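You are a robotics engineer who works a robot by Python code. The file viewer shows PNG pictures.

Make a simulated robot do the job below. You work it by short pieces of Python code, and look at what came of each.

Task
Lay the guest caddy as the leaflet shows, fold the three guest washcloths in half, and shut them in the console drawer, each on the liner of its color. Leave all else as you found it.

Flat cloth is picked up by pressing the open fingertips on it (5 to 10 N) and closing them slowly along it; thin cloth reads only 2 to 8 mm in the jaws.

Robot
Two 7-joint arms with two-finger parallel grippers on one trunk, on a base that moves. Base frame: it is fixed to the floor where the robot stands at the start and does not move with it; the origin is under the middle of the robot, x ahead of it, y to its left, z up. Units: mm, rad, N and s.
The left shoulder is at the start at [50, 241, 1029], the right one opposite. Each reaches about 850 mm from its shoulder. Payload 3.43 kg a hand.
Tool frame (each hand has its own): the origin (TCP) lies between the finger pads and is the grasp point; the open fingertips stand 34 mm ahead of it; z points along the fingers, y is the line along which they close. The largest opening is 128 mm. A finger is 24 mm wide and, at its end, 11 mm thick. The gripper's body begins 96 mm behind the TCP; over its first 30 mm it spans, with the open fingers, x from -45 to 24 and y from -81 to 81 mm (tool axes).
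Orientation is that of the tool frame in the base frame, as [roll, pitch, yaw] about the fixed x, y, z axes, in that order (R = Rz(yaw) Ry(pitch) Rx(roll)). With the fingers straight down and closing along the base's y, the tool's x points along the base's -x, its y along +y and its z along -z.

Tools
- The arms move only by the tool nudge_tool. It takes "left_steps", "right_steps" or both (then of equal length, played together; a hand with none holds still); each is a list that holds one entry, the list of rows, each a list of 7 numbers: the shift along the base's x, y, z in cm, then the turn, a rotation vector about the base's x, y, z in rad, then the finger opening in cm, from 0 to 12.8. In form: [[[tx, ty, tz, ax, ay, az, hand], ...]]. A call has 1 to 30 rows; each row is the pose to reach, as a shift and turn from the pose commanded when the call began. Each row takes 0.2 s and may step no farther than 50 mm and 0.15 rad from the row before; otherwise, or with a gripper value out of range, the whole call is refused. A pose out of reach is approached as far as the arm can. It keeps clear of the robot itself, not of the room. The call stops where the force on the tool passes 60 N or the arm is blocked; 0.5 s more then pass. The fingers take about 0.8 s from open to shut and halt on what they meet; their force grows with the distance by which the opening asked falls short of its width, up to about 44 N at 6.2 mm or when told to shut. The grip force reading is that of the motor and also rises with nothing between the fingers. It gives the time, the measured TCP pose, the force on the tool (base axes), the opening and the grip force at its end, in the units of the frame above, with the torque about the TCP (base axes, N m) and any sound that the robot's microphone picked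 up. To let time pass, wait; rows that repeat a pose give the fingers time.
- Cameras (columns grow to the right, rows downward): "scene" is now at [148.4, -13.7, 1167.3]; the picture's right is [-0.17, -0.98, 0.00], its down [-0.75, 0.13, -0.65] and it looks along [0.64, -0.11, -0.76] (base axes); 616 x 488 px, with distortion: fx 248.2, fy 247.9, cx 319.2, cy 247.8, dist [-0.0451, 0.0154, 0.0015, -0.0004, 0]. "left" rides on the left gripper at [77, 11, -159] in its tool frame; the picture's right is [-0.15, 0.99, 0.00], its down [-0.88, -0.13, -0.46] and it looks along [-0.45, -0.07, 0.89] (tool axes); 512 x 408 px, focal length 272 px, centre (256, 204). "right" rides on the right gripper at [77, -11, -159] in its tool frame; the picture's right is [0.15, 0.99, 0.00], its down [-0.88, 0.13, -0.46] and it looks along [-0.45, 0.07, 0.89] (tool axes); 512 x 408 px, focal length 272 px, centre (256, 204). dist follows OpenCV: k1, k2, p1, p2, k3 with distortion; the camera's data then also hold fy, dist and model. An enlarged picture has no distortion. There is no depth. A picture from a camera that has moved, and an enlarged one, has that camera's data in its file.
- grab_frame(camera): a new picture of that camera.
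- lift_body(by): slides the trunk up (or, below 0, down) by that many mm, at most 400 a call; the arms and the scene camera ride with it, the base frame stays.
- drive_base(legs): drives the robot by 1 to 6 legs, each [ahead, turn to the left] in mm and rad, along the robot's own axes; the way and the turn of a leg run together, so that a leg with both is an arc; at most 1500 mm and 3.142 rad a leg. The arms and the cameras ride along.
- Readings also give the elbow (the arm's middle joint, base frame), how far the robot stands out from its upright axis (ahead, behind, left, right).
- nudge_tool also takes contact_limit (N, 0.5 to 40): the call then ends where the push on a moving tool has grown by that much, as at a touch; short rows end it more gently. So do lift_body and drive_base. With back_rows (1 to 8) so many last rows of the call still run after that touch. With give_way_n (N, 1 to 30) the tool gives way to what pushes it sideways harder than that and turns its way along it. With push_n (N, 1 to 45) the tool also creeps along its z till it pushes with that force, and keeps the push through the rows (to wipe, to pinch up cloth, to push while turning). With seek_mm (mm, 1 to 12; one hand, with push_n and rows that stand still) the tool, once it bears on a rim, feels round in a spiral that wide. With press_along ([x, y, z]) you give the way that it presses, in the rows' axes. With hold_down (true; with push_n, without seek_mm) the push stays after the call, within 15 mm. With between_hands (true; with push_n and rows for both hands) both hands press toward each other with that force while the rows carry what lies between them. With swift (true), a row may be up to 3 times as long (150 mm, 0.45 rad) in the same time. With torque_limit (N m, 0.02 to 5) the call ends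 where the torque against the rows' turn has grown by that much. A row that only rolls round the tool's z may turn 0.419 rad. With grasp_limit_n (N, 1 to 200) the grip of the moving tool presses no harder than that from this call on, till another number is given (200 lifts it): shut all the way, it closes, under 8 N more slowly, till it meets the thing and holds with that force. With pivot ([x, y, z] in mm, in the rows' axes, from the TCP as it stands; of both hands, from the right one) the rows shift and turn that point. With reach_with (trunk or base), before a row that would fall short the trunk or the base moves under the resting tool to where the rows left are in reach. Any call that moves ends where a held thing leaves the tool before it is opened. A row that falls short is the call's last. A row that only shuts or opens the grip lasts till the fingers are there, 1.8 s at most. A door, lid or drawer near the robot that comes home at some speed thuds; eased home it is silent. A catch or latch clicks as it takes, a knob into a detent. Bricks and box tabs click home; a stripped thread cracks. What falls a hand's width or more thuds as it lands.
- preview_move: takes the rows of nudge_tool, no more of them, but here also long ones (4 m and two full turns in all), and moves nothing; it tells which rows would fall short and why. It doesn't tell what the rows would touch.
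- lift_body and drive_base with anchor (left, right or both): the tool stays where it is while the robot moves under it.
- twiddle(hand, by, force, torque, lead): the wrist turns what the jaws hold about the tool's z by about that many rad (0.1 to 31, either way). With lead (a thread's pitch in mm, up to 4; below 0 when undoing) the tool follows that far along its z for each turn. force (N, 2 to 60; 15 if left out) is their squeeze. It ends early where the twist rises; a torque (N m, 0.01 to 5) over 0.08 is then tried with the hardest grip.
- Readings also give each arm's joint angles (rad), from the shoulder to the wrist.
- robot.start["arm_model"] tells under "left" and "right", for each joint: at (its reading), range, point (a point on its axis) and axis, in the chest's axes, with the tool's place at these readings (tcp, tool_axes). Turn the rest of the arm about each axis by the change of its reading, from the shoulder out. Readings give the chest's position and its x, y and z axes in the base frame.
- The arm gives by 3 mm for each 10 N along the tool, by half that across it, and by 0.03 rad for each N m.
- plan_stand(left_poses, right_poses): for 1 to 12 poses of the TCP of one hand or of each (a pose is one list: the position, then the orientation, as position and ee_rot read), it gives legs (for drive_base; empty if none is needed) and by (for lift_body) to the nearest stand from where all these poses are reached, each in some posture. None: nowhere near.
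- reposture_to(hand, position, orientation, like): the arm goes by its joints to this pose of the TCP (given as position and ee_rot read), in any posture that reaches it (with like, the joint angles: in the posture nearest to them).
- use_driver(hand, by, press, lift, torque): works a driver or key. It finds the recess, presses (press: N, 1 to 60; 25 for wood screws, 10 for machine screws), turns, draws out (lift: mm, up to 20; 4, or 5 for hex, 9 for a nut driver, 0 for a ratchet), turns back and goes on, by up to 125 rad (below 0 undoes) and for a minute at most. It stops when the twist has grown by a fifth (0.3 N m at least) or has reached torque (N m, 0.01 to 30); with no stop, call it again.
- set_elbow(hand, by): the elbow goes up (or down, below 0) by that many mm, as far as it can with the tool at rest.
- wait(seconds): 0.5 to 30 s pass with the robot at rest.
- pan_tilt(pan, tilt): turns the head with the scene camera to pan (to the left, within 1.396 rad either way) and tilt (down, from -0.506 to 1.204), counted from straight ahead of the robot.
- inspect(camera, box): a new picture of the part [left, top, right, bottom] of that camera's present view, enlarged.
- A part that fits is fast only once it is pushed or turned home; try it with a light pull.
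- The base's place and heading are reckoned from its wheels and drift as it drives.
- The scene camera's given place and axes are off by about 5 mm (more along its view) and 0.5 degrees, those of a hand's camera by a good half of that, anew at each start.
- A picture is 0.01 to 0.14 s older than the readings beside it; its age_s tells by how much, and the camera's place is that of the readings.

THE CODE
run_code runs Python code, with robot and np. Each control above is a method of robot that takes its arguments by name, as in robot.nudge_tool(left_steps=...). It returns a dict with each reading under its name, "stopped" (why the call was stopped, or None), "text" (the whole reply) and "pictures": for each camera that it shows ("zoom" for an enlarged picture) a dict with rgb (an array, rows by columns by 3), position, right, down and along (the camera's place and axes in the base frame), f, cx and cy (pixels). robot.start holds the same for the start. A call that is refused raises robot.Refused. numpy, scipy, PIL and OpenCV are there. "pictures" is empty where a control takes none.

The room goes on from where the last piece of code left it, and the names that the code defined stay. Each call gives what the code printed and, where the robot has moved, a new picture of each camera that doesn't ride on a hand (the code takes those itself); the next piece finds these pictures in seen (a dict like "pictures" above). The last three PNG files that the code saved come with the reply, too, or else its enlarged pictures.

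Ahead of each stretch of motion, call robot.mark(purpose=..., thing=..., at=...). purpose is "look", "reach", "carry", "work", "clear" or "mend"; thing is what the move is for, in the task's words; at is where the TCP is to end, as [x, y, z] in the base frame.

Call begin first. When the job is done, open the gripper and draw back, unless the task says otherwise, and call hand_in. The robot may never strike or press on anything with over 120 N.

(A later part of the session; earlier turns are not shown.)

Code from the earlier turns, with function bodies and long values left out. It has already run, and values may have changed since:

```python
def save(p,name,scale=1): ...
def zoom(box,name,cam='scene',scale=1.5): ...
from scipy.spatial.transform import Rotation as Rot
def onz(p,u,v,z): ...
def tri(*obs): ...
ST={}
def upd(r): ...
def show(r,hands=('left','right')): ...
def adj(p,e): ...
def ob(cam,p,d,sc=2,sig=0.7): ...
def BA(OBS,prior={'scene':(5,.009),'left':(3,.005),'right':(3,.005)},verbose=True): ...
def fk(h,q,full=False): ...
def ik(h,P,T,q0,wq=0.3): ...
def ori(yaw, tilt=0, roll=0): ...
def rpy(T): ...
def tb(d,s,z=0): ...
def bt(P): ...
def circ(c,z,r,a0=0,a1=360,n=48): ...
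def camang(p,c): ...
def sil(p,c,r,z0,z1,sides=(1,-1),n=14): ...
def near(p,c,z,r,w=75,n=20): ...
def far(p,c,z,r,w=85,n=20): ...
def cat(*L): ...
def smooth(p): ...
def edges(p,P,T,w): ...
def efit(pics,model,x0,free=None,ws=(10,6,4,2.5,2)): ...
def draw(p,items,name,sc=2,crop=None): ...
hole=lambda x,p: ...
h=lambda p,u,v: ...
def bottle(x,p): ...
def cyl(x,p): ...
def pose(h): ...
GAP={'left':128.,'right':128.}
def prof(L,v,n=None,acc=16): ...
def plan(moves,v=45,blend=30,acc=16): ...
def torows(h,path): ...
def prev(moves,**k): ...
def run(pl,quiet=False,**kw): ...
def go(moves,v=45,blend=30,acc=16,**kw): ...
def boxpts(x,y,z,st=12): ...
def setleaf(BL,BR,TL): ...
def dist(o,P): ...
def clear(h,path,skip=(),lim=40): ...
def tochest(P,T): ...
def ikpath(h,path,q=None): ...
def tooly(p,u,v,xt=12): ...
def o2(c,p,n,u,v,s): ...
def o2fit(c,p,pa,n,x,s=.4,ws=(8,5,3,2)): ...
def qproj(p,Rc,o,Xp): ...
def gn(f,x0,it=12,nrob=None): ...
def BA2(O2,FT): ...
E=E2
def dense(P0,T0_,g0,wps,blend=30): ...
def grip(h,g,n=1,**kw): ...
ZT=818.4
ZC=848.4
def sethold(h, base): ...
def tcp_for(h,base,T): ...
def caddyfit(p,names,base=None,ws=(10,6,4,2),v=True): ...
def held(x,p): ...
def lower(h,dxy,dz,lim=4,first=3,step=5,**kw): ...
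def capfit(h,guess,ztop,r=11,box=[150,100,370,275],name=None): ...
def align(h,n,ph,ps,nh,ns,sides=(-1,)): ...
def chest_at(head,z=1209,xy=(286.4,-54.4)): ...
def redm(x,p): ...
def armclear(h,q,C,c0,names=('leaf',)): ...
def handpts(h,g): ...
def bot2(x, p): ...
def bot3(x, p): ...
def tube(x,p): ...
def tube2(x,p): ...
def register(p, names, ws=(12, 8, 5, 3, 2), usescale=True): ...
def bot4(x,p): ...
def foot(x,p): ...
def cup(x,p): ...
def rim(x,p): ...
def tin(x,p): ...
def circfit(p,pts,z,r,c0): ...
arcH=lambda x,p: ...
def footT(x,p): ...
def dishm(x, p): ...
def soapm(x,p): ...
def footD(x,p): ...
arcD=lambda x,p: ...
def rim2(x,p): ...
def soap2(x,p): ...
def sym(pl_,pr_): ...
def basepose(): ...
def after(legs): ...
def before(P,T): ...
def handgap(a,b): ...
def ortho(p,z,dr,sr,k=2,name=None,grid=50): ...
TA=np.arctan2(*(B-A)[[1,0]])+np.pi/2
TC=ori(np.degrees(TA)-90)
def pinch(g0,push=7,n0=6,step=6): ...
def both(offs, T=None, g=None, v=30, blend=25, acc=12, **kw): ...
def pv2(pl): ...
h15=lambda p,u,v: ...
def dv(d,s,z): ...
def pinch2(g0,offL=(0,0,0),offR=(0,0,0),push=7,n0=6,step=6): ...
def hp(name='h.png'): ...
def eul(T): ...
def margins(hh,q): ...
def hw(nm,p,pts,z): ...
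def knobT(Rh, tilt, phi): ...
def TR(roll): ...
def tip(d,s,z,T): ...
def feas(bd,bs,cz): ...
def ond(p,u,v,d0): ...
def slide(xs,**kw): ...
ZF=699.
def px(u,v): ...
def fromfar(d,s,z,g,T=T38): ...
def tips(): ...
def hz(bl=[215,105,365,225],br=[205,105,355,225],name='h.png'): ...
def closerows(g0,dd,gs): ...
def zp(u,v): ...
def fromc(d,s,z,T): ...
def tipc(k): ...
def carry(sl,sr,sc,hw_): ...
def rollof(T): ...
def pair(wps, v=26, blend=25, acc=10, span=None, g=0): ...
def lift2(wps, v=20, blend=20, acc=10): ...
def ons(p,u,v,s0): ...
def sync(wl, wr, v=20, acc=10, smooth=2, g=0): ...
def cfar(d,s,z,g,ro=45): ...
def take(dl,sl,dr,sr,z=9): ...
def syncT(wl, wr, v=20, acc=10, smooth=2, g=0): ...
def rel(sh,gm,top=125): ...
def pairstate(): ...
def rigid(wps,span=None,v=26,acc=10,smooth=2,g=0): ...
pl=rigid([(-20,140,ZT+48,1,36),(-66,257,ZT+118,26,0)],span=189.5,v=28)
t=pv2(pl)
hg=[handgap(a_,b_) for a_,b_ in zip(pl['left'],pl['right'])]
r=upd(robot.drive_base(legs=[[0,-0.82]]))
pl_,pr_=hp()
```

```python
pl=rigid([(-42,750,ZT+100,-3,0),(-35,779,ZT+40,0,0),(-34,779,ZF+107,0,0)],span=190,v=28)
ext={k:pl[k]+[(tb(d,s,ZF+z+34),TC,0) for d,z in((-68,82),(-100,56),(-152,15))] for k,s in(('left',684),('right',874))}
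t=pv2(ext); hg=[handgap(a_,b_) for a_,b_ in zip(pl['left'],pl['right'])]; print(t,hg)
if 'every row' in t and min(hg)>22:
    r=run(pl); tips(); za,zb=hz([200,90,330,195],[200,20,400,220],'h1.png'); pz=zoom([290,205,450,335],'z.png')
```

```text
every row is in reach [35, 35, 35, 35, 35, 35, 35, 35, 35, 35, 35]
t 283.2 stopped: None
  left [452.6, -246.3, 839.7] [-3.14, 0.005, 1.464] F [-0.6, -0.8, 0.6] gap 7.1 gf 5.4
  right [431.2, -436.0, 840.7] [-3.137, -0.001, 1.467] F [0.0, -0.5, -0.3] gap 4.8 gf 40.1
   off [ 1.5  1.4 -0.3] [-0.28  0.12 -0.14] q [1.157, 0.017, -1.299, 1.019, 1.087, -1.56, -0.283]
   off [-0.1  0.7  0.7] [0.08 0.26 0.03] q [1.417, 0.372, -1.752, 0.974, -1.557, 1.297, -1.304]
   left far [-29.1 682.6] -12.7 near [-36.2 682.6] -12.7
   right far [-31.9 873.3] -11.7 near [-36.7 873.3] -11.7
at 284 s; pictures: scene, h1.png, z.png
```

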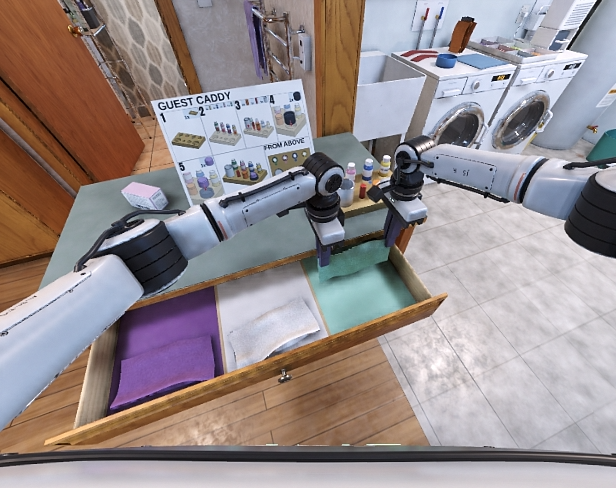

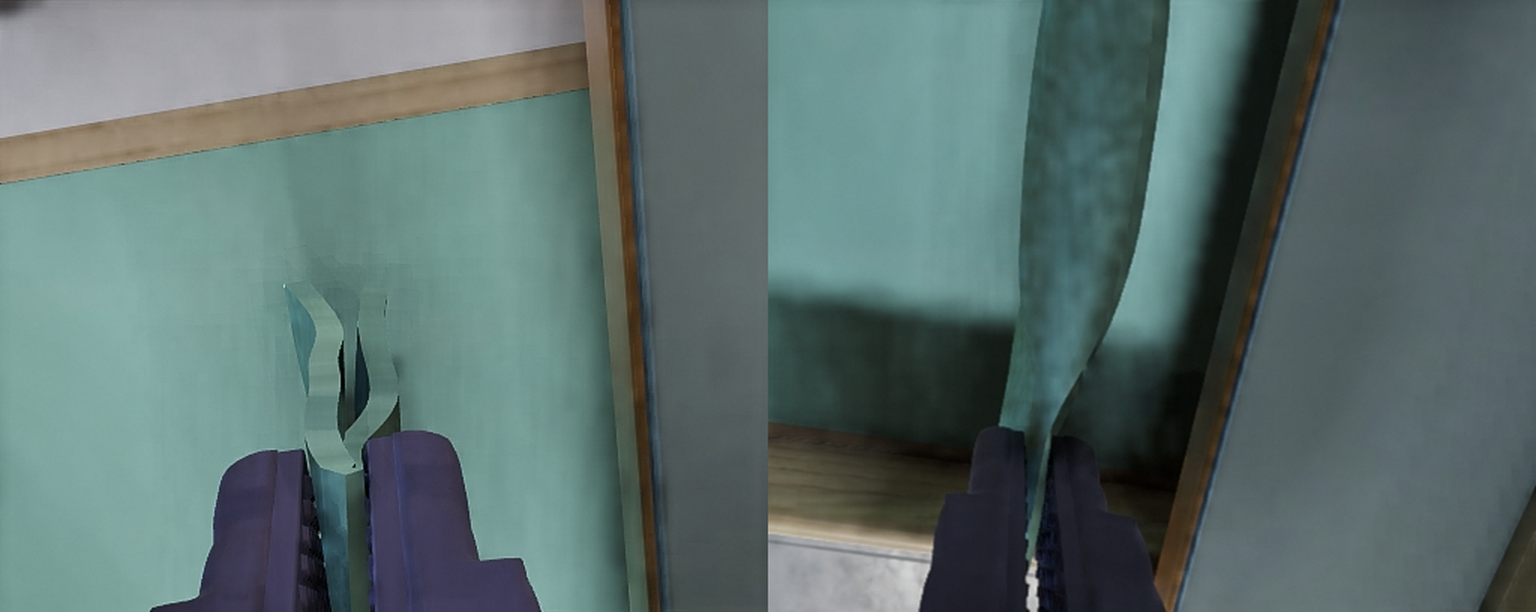

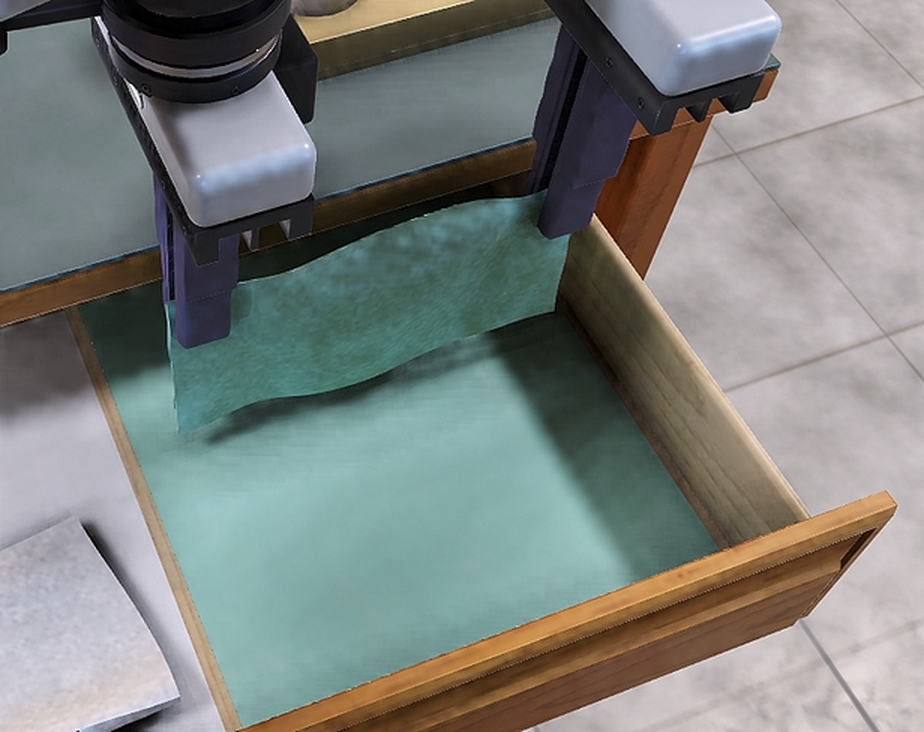

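```python
arc=[(-38,96),(-70,83),(-102,57),(-130,30),(-154,16)]
pl=sync([(d,684,ZF+z,0) for d,z in arc],[(d,874,ZF+z,0) for d,z in arc],v=17,acc=8)
t=pv2(pl); print(t)
if 'every row' in t:
    r=run(pl); tips(); za,zb=hz([190,90,410,265],[200,60,420,235],'h1.png')
```

```text
every row is in reach
t 286.2 stopped: None
  left [329.9, -236.3, 748.7] [3.14, -0.005, 1.474] F [0.7, -0.4, 1.4] gap 7.1 gf 5.2
  right [309.9, -424.0, 748.3] [3.135, 0.004, 1.463] F [-0.2, -0.1, 1.8] gap 4.8 gf 40.7
   off [-1.8 -1.1 -0.3] [ 0.28 -0.12  0.43] q [0.935, 0.016, -1.454, 1.267, 0.934, -1.478, 0.024]
   off [-2.   0.2 -0.7] [-0.27 -0.35 -0.2 ] q [1.281, 0.667, -1.866, 1.466, -1.78, 1.079, -1.025]
   left far [-152.1  685.1] -103.7 near [-159.2  685.1] -103.7
   right far [-153.4  874.2] -104.1 near [-158.2  874.2] -104.1
at 286 s; pictures: scene, h1.png
```

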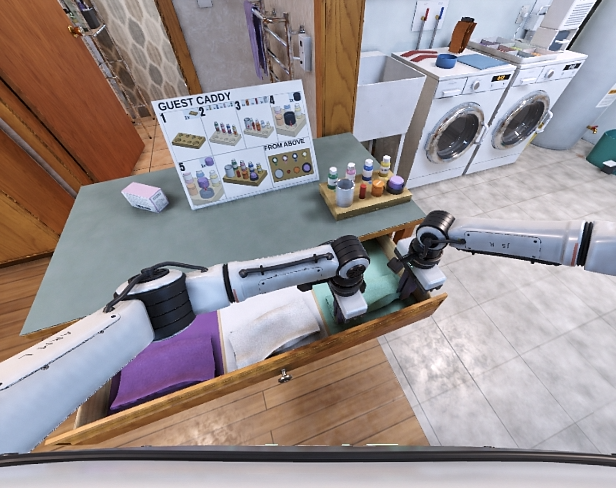

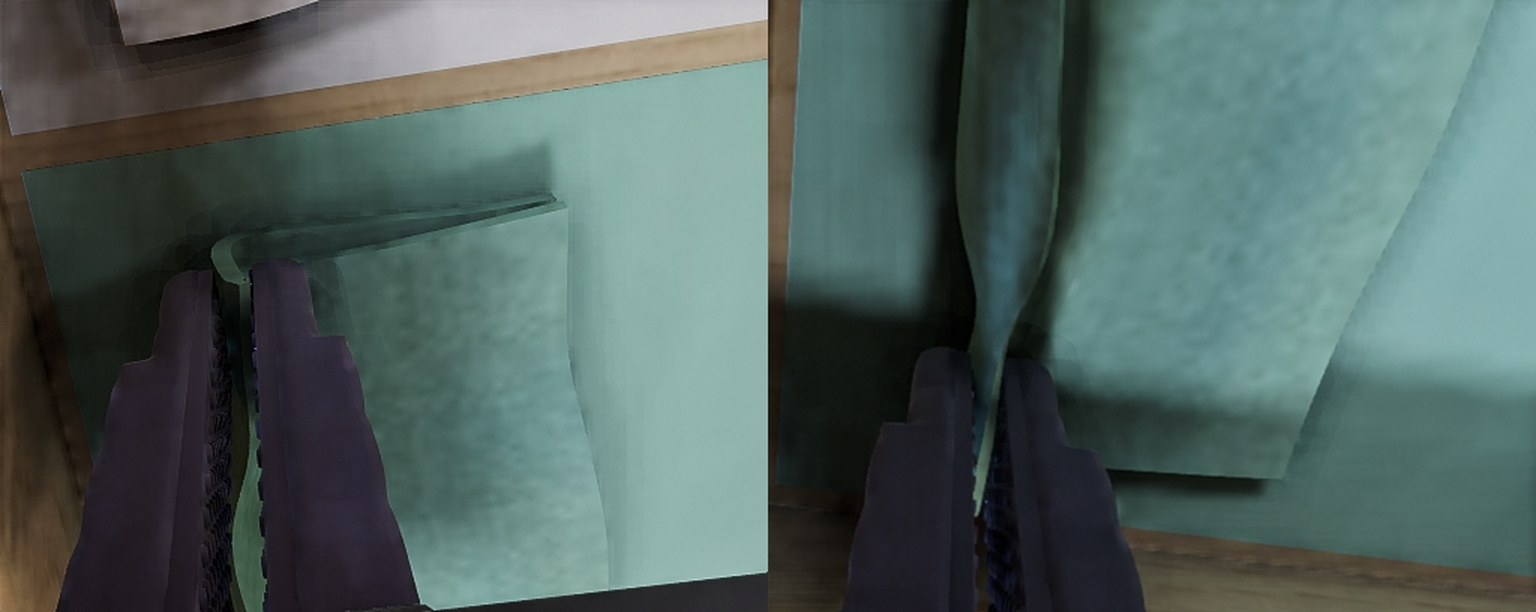

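```python
robot.mark(purpose='clear',thing='mint washcloth',at=(pose('left')[0]+dv(0,0,125)).round().tolist())
r=upd(robot.nudge_tool(left_steps=rel(0,32),right_steps=rel(0,32))); GAP['left']=GAP['right']=32; show(r); tips()
za,zb=hz([190,80,390,240],[190,20,420,205],'h1.png')
```

```text
t 288.5 stopped: None
  left [331.8, -235.2, 873.9] [3.14, -0.004, 1.474] F [0.1, 0.0, 0.4] gap 31.7 gf 0.1
  right [310.5, -423.3, 873.3] [3.139, 0.002, 1.47] F [-0.2, 0.4, 0.3] gap 31.6 gf 0.0
   left far [-138.   683.7] 21.5 near [-169.7  684. ] 21.5
   right far [-139.6  873.3] 20.9 near [-171.2  873.4] 20.9
at 288 s; pictures: scene, h1.png
```

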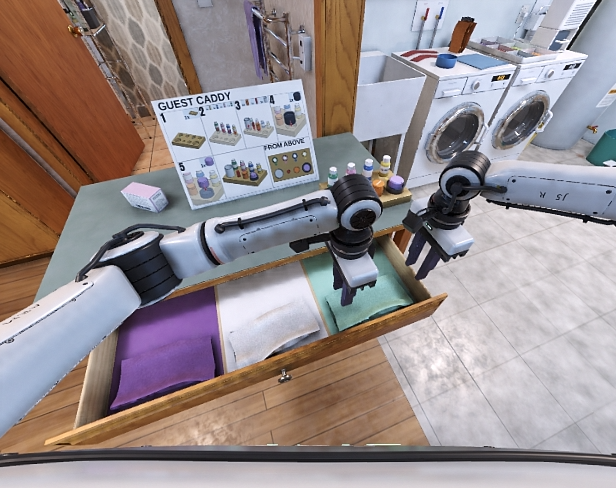

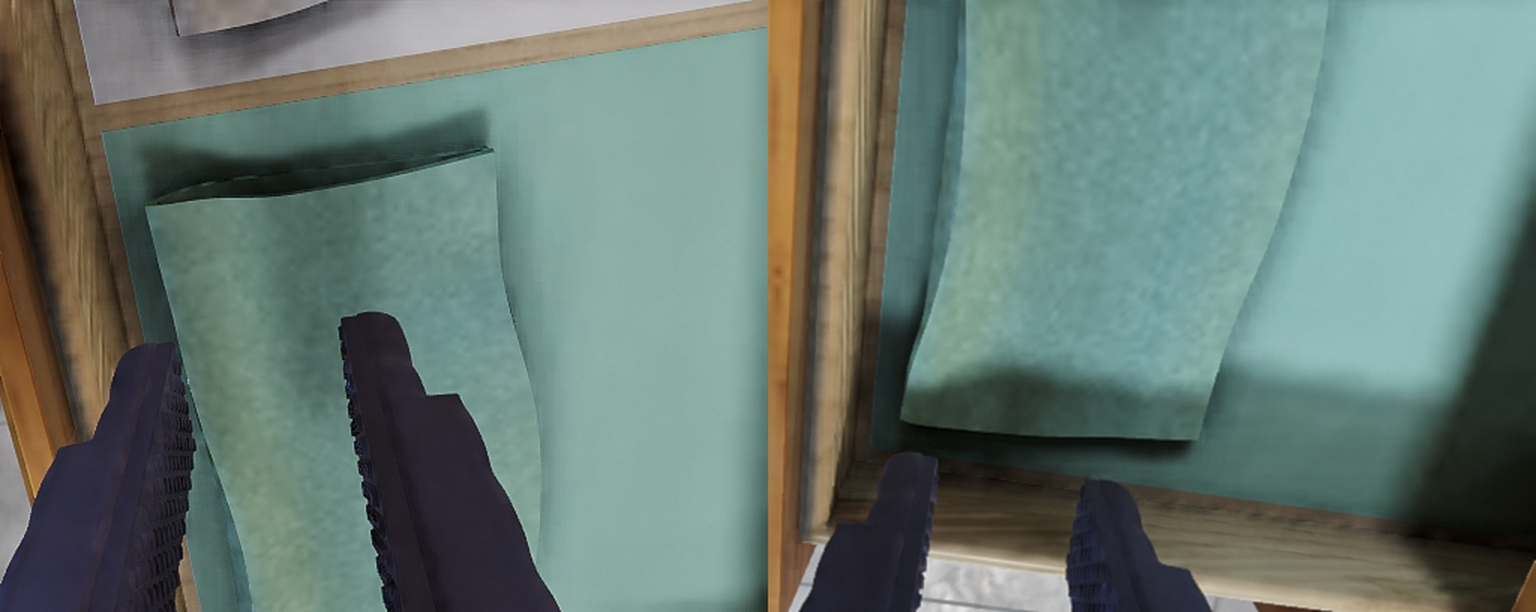

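```python
pz=zoom([90,235,450,440],'z.png',scale=2)
pk=robot.inspect(camera='scene',box=[264,358,306,392])['pictures']['zoom']; save(pk,'k.png',1)
zl=adj(za,E['left']); zr=adj(zb,E['right'])
print('mint',[bt(onz(zl,*zp(*uv),ZF+10)) for uv in((147,207),(494,152))],[bt(onz(zr,*zp(u-768,v),ZF+10)) for u,v in((901,418),(1198,439))])
```

```text
mint [array([-190.3,  672.7]), array([-83.6, 671.7])] [array([-185. ,  891.1]), array([-76.1, 882.7])]
at 288 s; pictures: z.png, k.png
```

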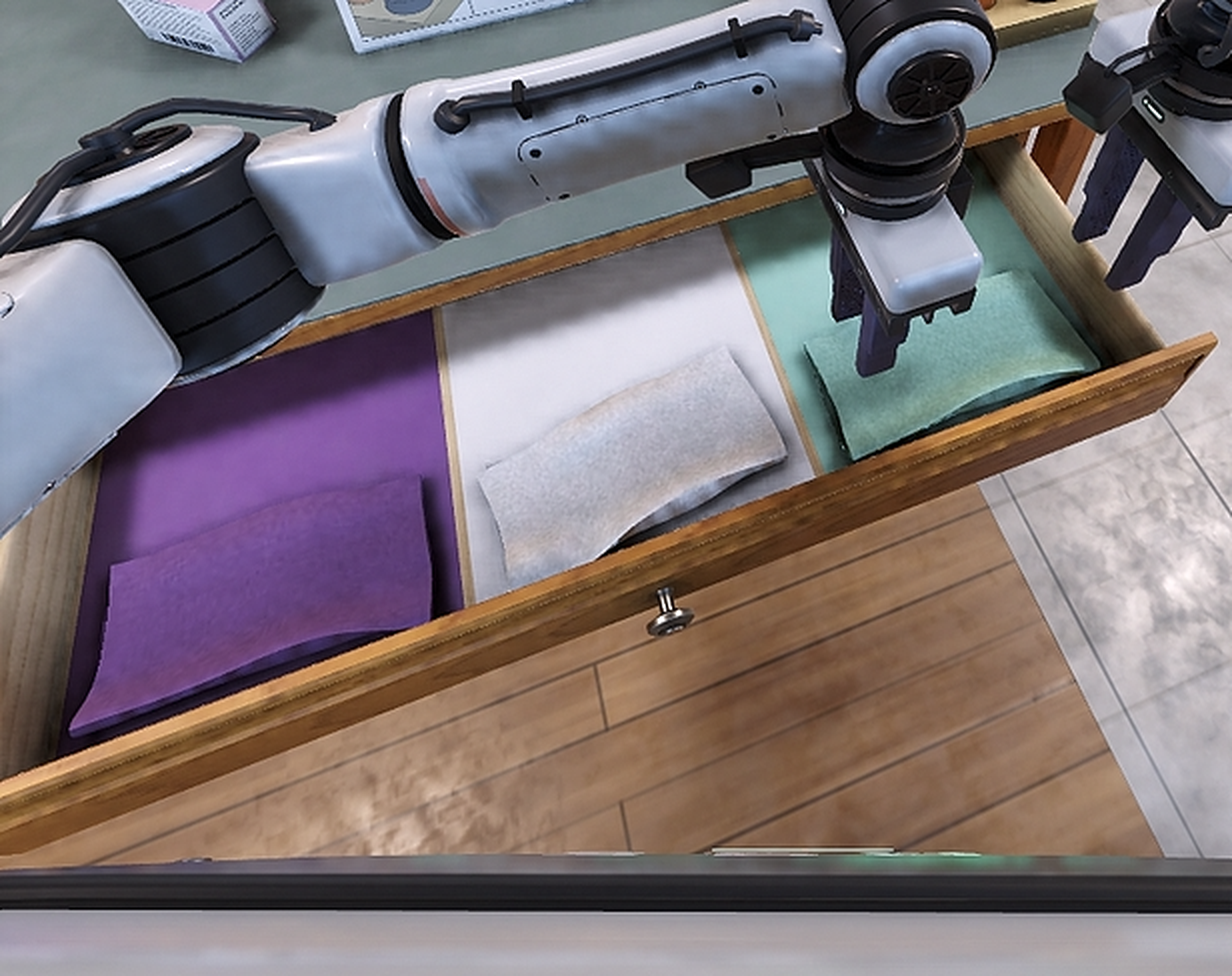

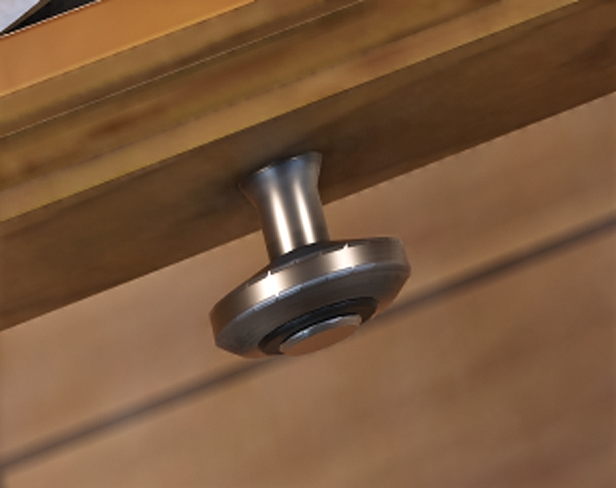

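```python
ks=adj(pk,E['scene']); kf=onz(ks,321,335,729); print('knob face',bt(kf))
dK,sK=bt(kf); sK=(sK+514)/2
T5=TR(4)
def fc(d,s,z,T=T5): return tb(d,s,z)-34*T[:,2]
pl=plan({'left':[(fc(dK-30,sK+20,815),T5,4),(fc(dK-30,sK,770),T5,4),(fc(dK-29,sK,713),T5,4)]},v=36,blend=28,acc=13)
ext={'left':pl['left']+[(fc(d,sK,713),T5,4) for d in(-250,-210,-170,-130,-90,-50,-25)]}
t=pv2(ext); print(len(pl['left']),t)
for P,T,g in pl['left']: C=P+34*T[:,2]; print(bt(C),round(C[2]),round(g))
```

```text
knob face [-260.3  512.5]
11 every row is in reach
[-162.   674.9] 838 4
[-178.3  656.9] 835 4
[-200.8  632. ] 831 4
[-223.4  607.1] 827 4
[-245.9  582.2] 823 4
[-268.5  557.3] 819 4
[-286.5  534.6] 810 4
[-290.3  519.4] 783 4
[-289.9  513.3] 750 4
[-289.5  513.2] 725 4
[-289.3  513.2] 713 4
at 288 s; pictures: scene
```

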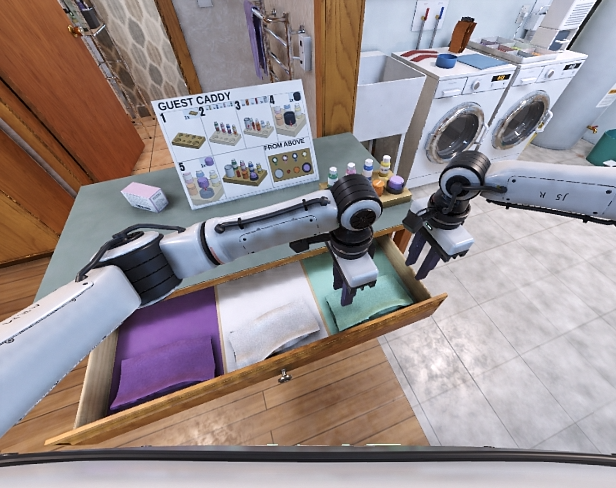

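```python
robot.mark(purpose='reach',thing='console drawer knob',at=fc(dK-29,sK,713).round().tolist())
r=run(pl); tips()
za=robot.inspect(camera='left',box=[190,90,390,250])['pictures']['zoom']; save(za,'l.png',2)
```

```text
t 291.1 stopped: None
  left [210.6, -50.1, 746.8] [3.075, -0.006, 1.463] F [0.5, -0.2, 1.1] gap 3.4 gf 0.0
   off [-2.   0.9 -0.1] [ 0.36  0.15 -0.2 ] q [0.853, 0.429, -1.801, 2.129, 0.684, -1.557, 0.578]
   left far [-289.8  512.3] -105.4 near [-293.2  512.3] -105.6
   right far [-139.6  873.1] 20.8 near [-171.2  873.2] 20.8
at 291 s; pictures: scene, l.png
```

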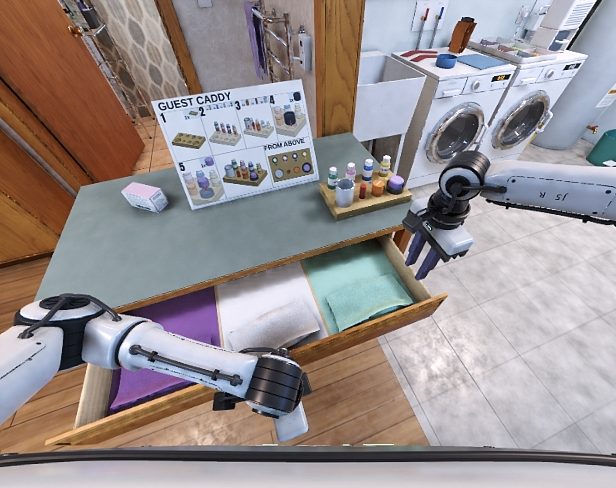

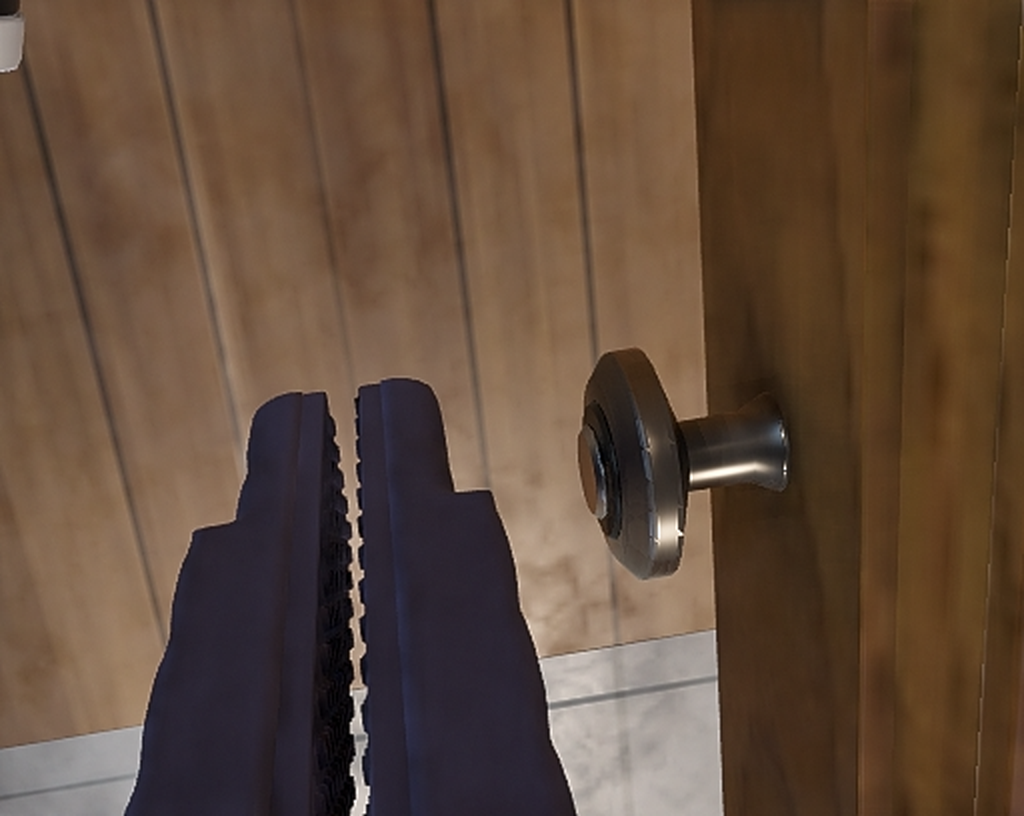

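```python
robot.mark(purpose='work',thing='console drawer',at=fc(-33,sK,713).round().tolist())
def push(xs,**kw):
    rows=[[*(dv(x,0,0)/10).round(4).tolist(),0,0,0,.4] for x in xs]
    r=upd(robot.nudge_tool(left_steps=[rows],**kw)); show(r,['left']); print([l for l in r['text'].split('\n') if l.split(':')[0] not in r or 'sound' in l]); print('tip',bt(tipc('left')),tipc('left')[2]); return r
r=push([7,14,21,29,40,54,70,87,104,121,138,155,172,188,202,214,223,230,234,236])
if not r['stopped'] and np.linalg.norm(r['left_ft_force'])<20:
    r=push([3,6,9,12,15,17,19,21,23,25,27,29,31,33],contact_limit=10)
za=robot.inspect(camera='left',box=[190,60,420,250])['pictures']['zoom']; save(za,'l.png',2)
```

```text
t 295.5 stopped: None
  left [444.8, -75.5, 747.7] [3.076, -0.003, 1.463] F [-2.5, 2.4, 0.4] gap 2.9 gf 0.2
[]
tip [-55.9 513.3] 713.7732671867464
t 299.0 stopped: stopped in row 14 (left hand): the force on the tool changed by as much as was asked; the commanded pose now lies on the row's line, as far along as the tool got
  left [470.7, -78.8, 746.1] [3.086, -0.002, 1.46] F [-3.8, 0.8, 0.1] gap 3.0 gf 0.1
[]
tip [-30.2 513.9] 712.152593598353
at 299 s; pictures: scene, l.png
```

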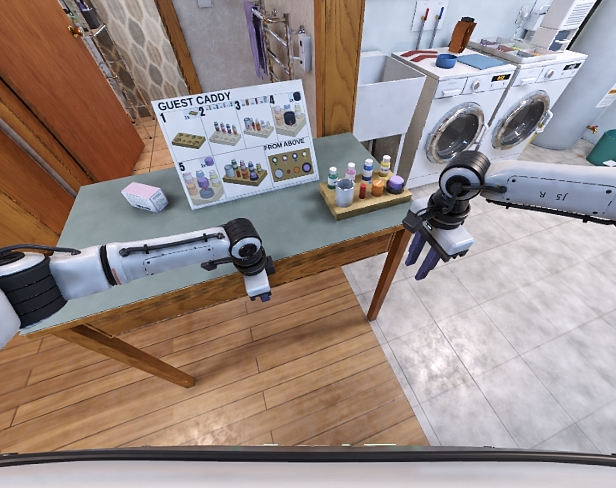

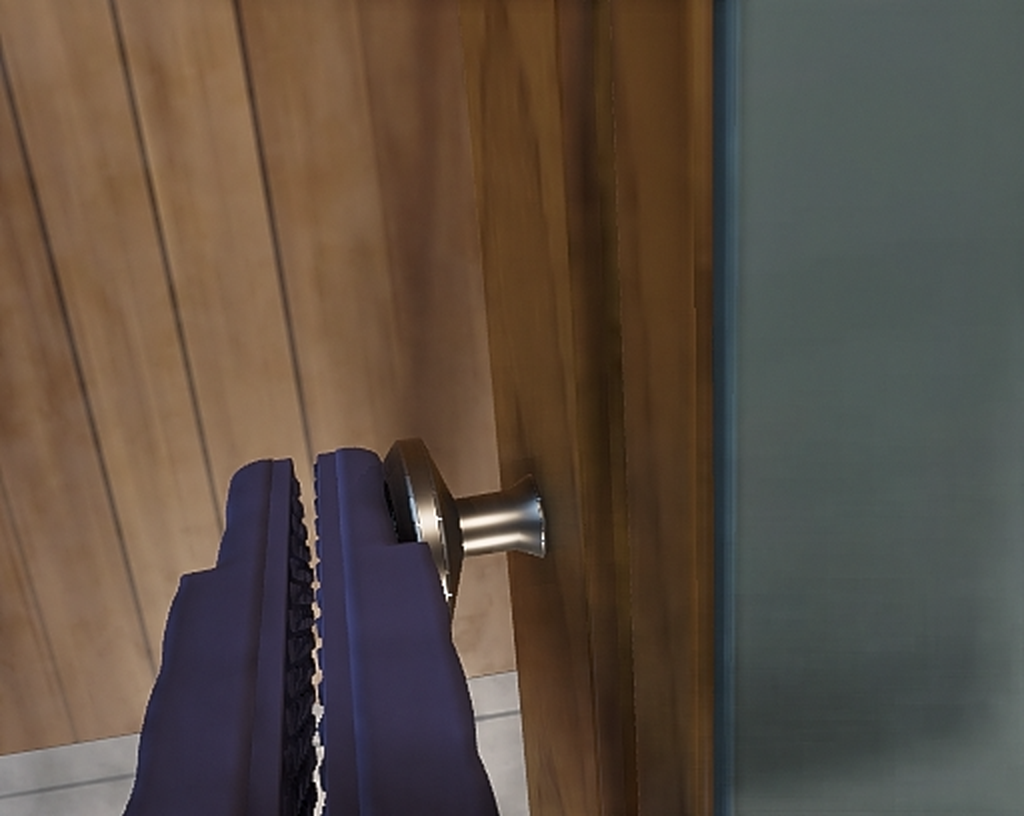

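```python
zl=adj(za,E['left']); print('foot',bt(onz(zl,269,258,730)),'edge',bt(onz(zl,360,200,ZT)))
Pl,Tl=pose('left'); Pr,Tr=pose('right')
pl=plan({'left':[(Pl+dv(-35,0,5),Tl,4),(Pl+dv(-130,-60,90),Tl,70)],'right':[(Pr+dv(-35,0,5),Tr,70)]},v=34,blend=20,acc=12)
pl['left']=[(P,T,(4 if i<2 else 70)) for i,(P,T,g) in enumerate(pl['left'])]
t=pv2(pl); print(t)
if 'every row' in t:
    robot.mark(purpose='clear',thing='console drawer',at=(Pl+dv(-130,-60,90)).round().tolist())
    r=run(pl)
    pz=zoom([20,140,450,400],'z.png',scale=2); pc=zoom([310,145,420,225],'c.png',scale=1.6); pl_,pr_=hp()
```

```text
foot [  5.1 514.4] edge [  1.8 468.3]
every row is in reach
t 301.1 stopped: None
  left [348.4, -3.7, 836.7] [3.071, 0.001, 1.46] F [0.1, -0.3, 0.5] gap 69.2 gf 0.2
  right [276.4, -419.7, 878.1] [3.137, 0.002, 1.47] F [-0.2, 0.1, 1.5] gap 69.7 gf 0.1
   off [0.7 1.9 0.6] [-0.27 -0.84 -0.  ] q [1.114, 0.815, -1.588, 2.225, 1.038, -1.501, 0.206]
   off [ 0.8 -0.2 -0.1] [-0.01 -0.11  0.  ] q [1.527, 0.873, -1.815, 1.831, -1.676, 1.307, -0.942]
at 301 s; pictures: scene, z.png, c.png, h.png
```

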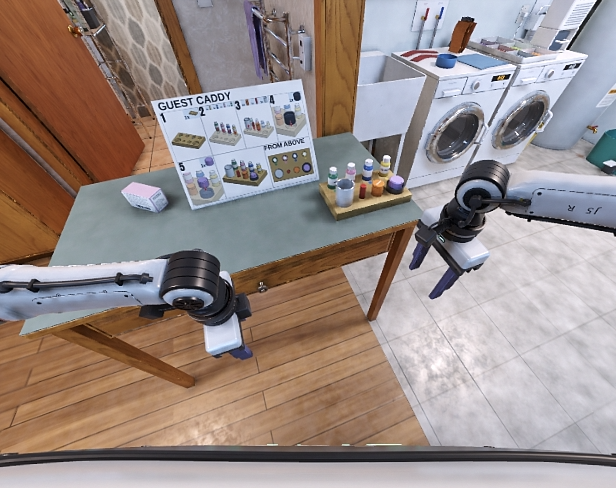

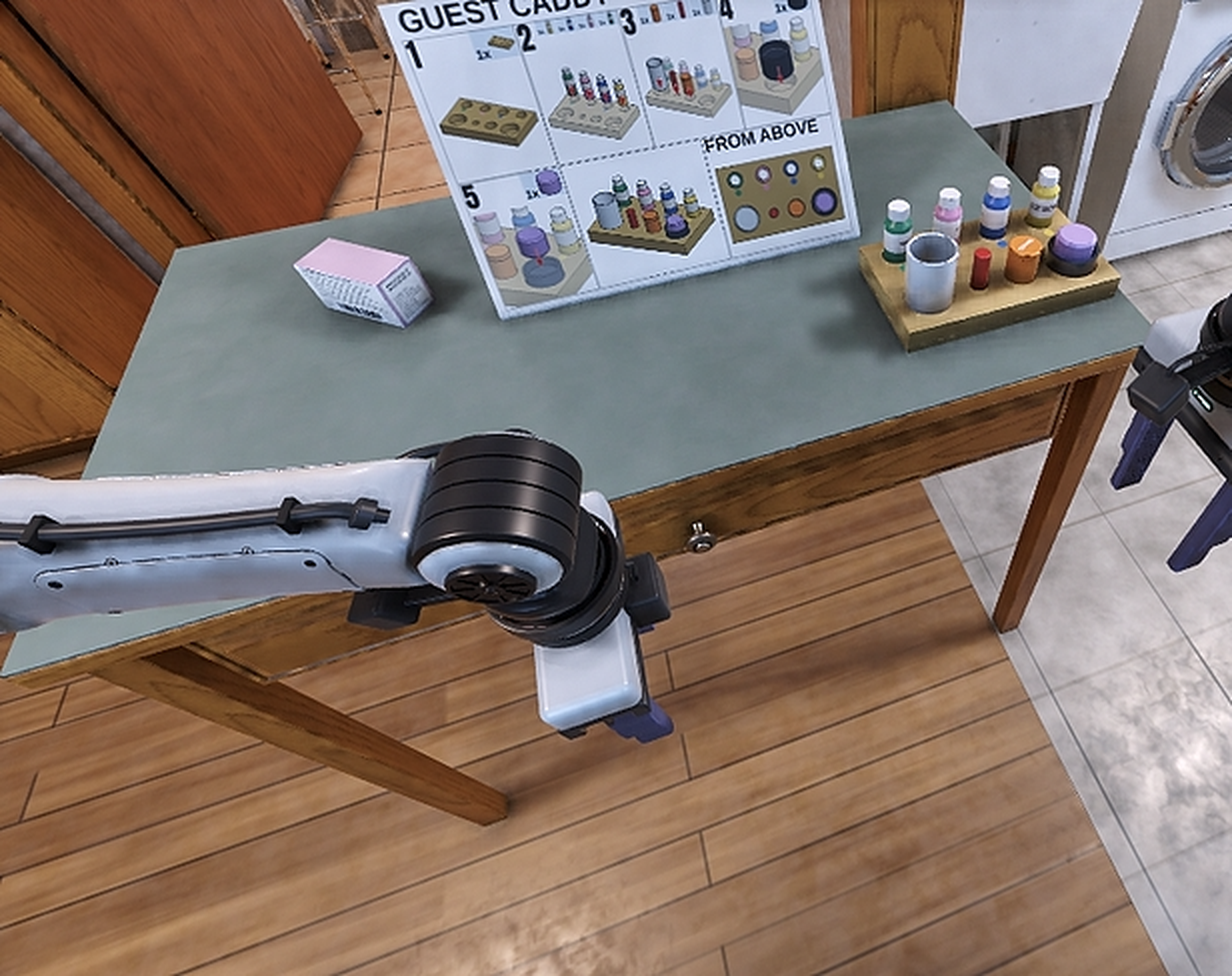

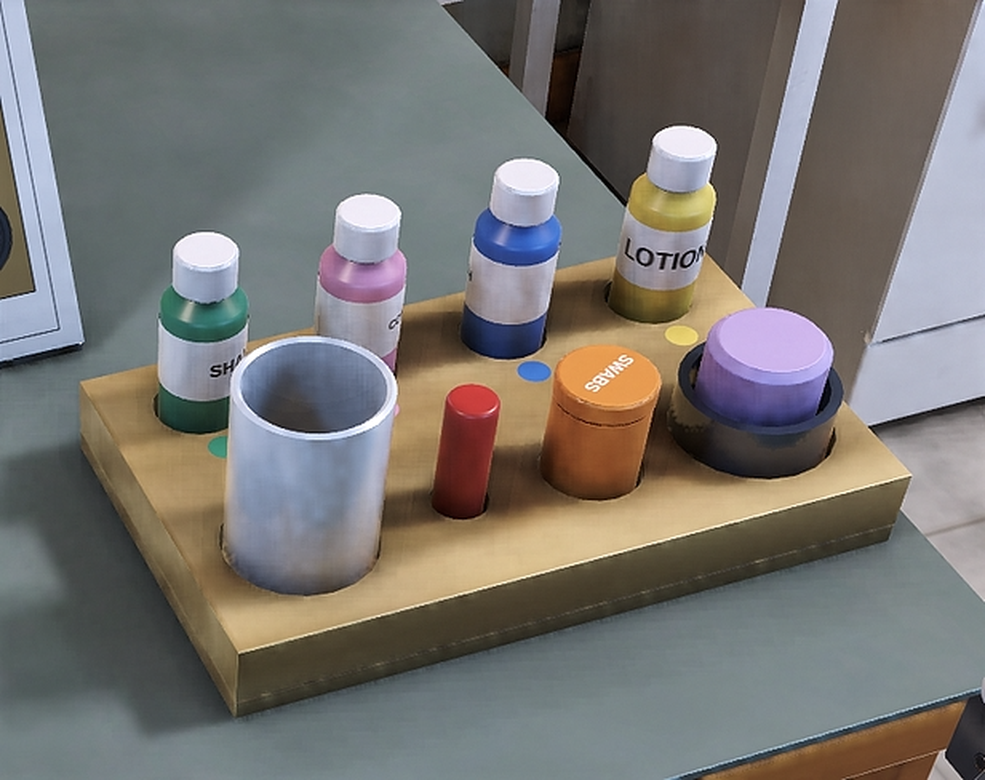

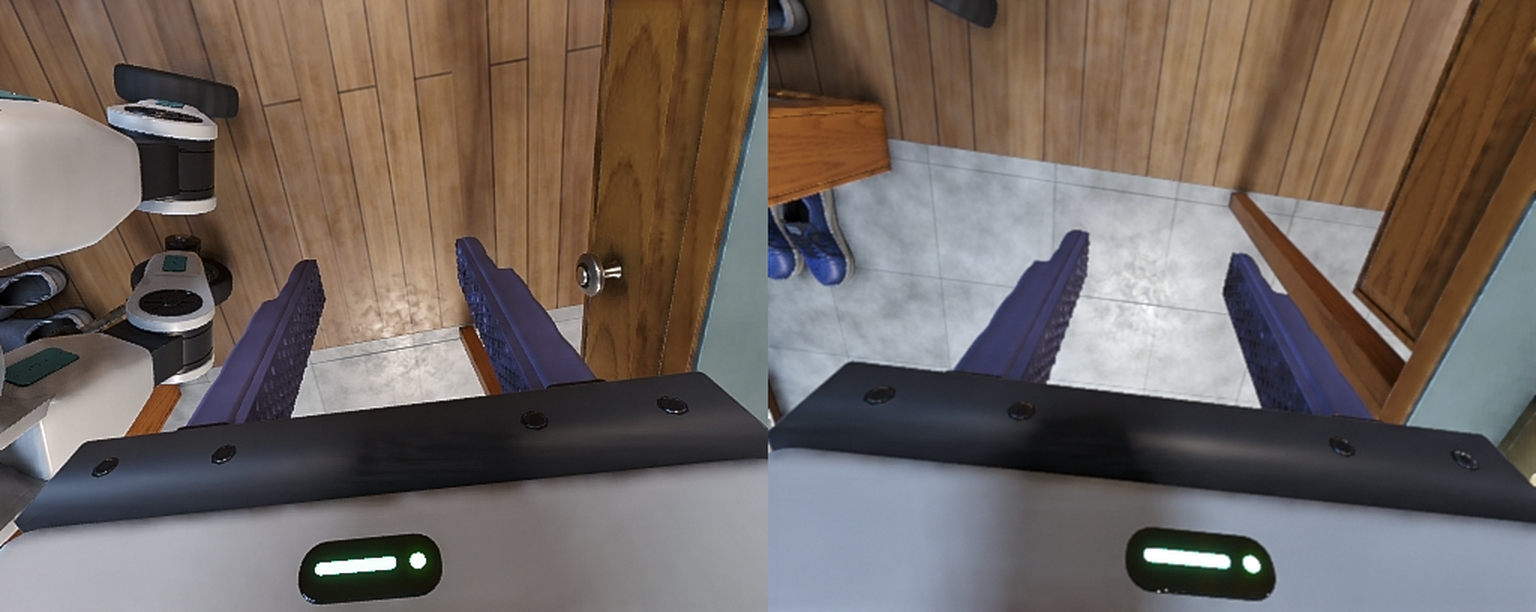

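Request:
hand_in()

```text
Handed in.
```

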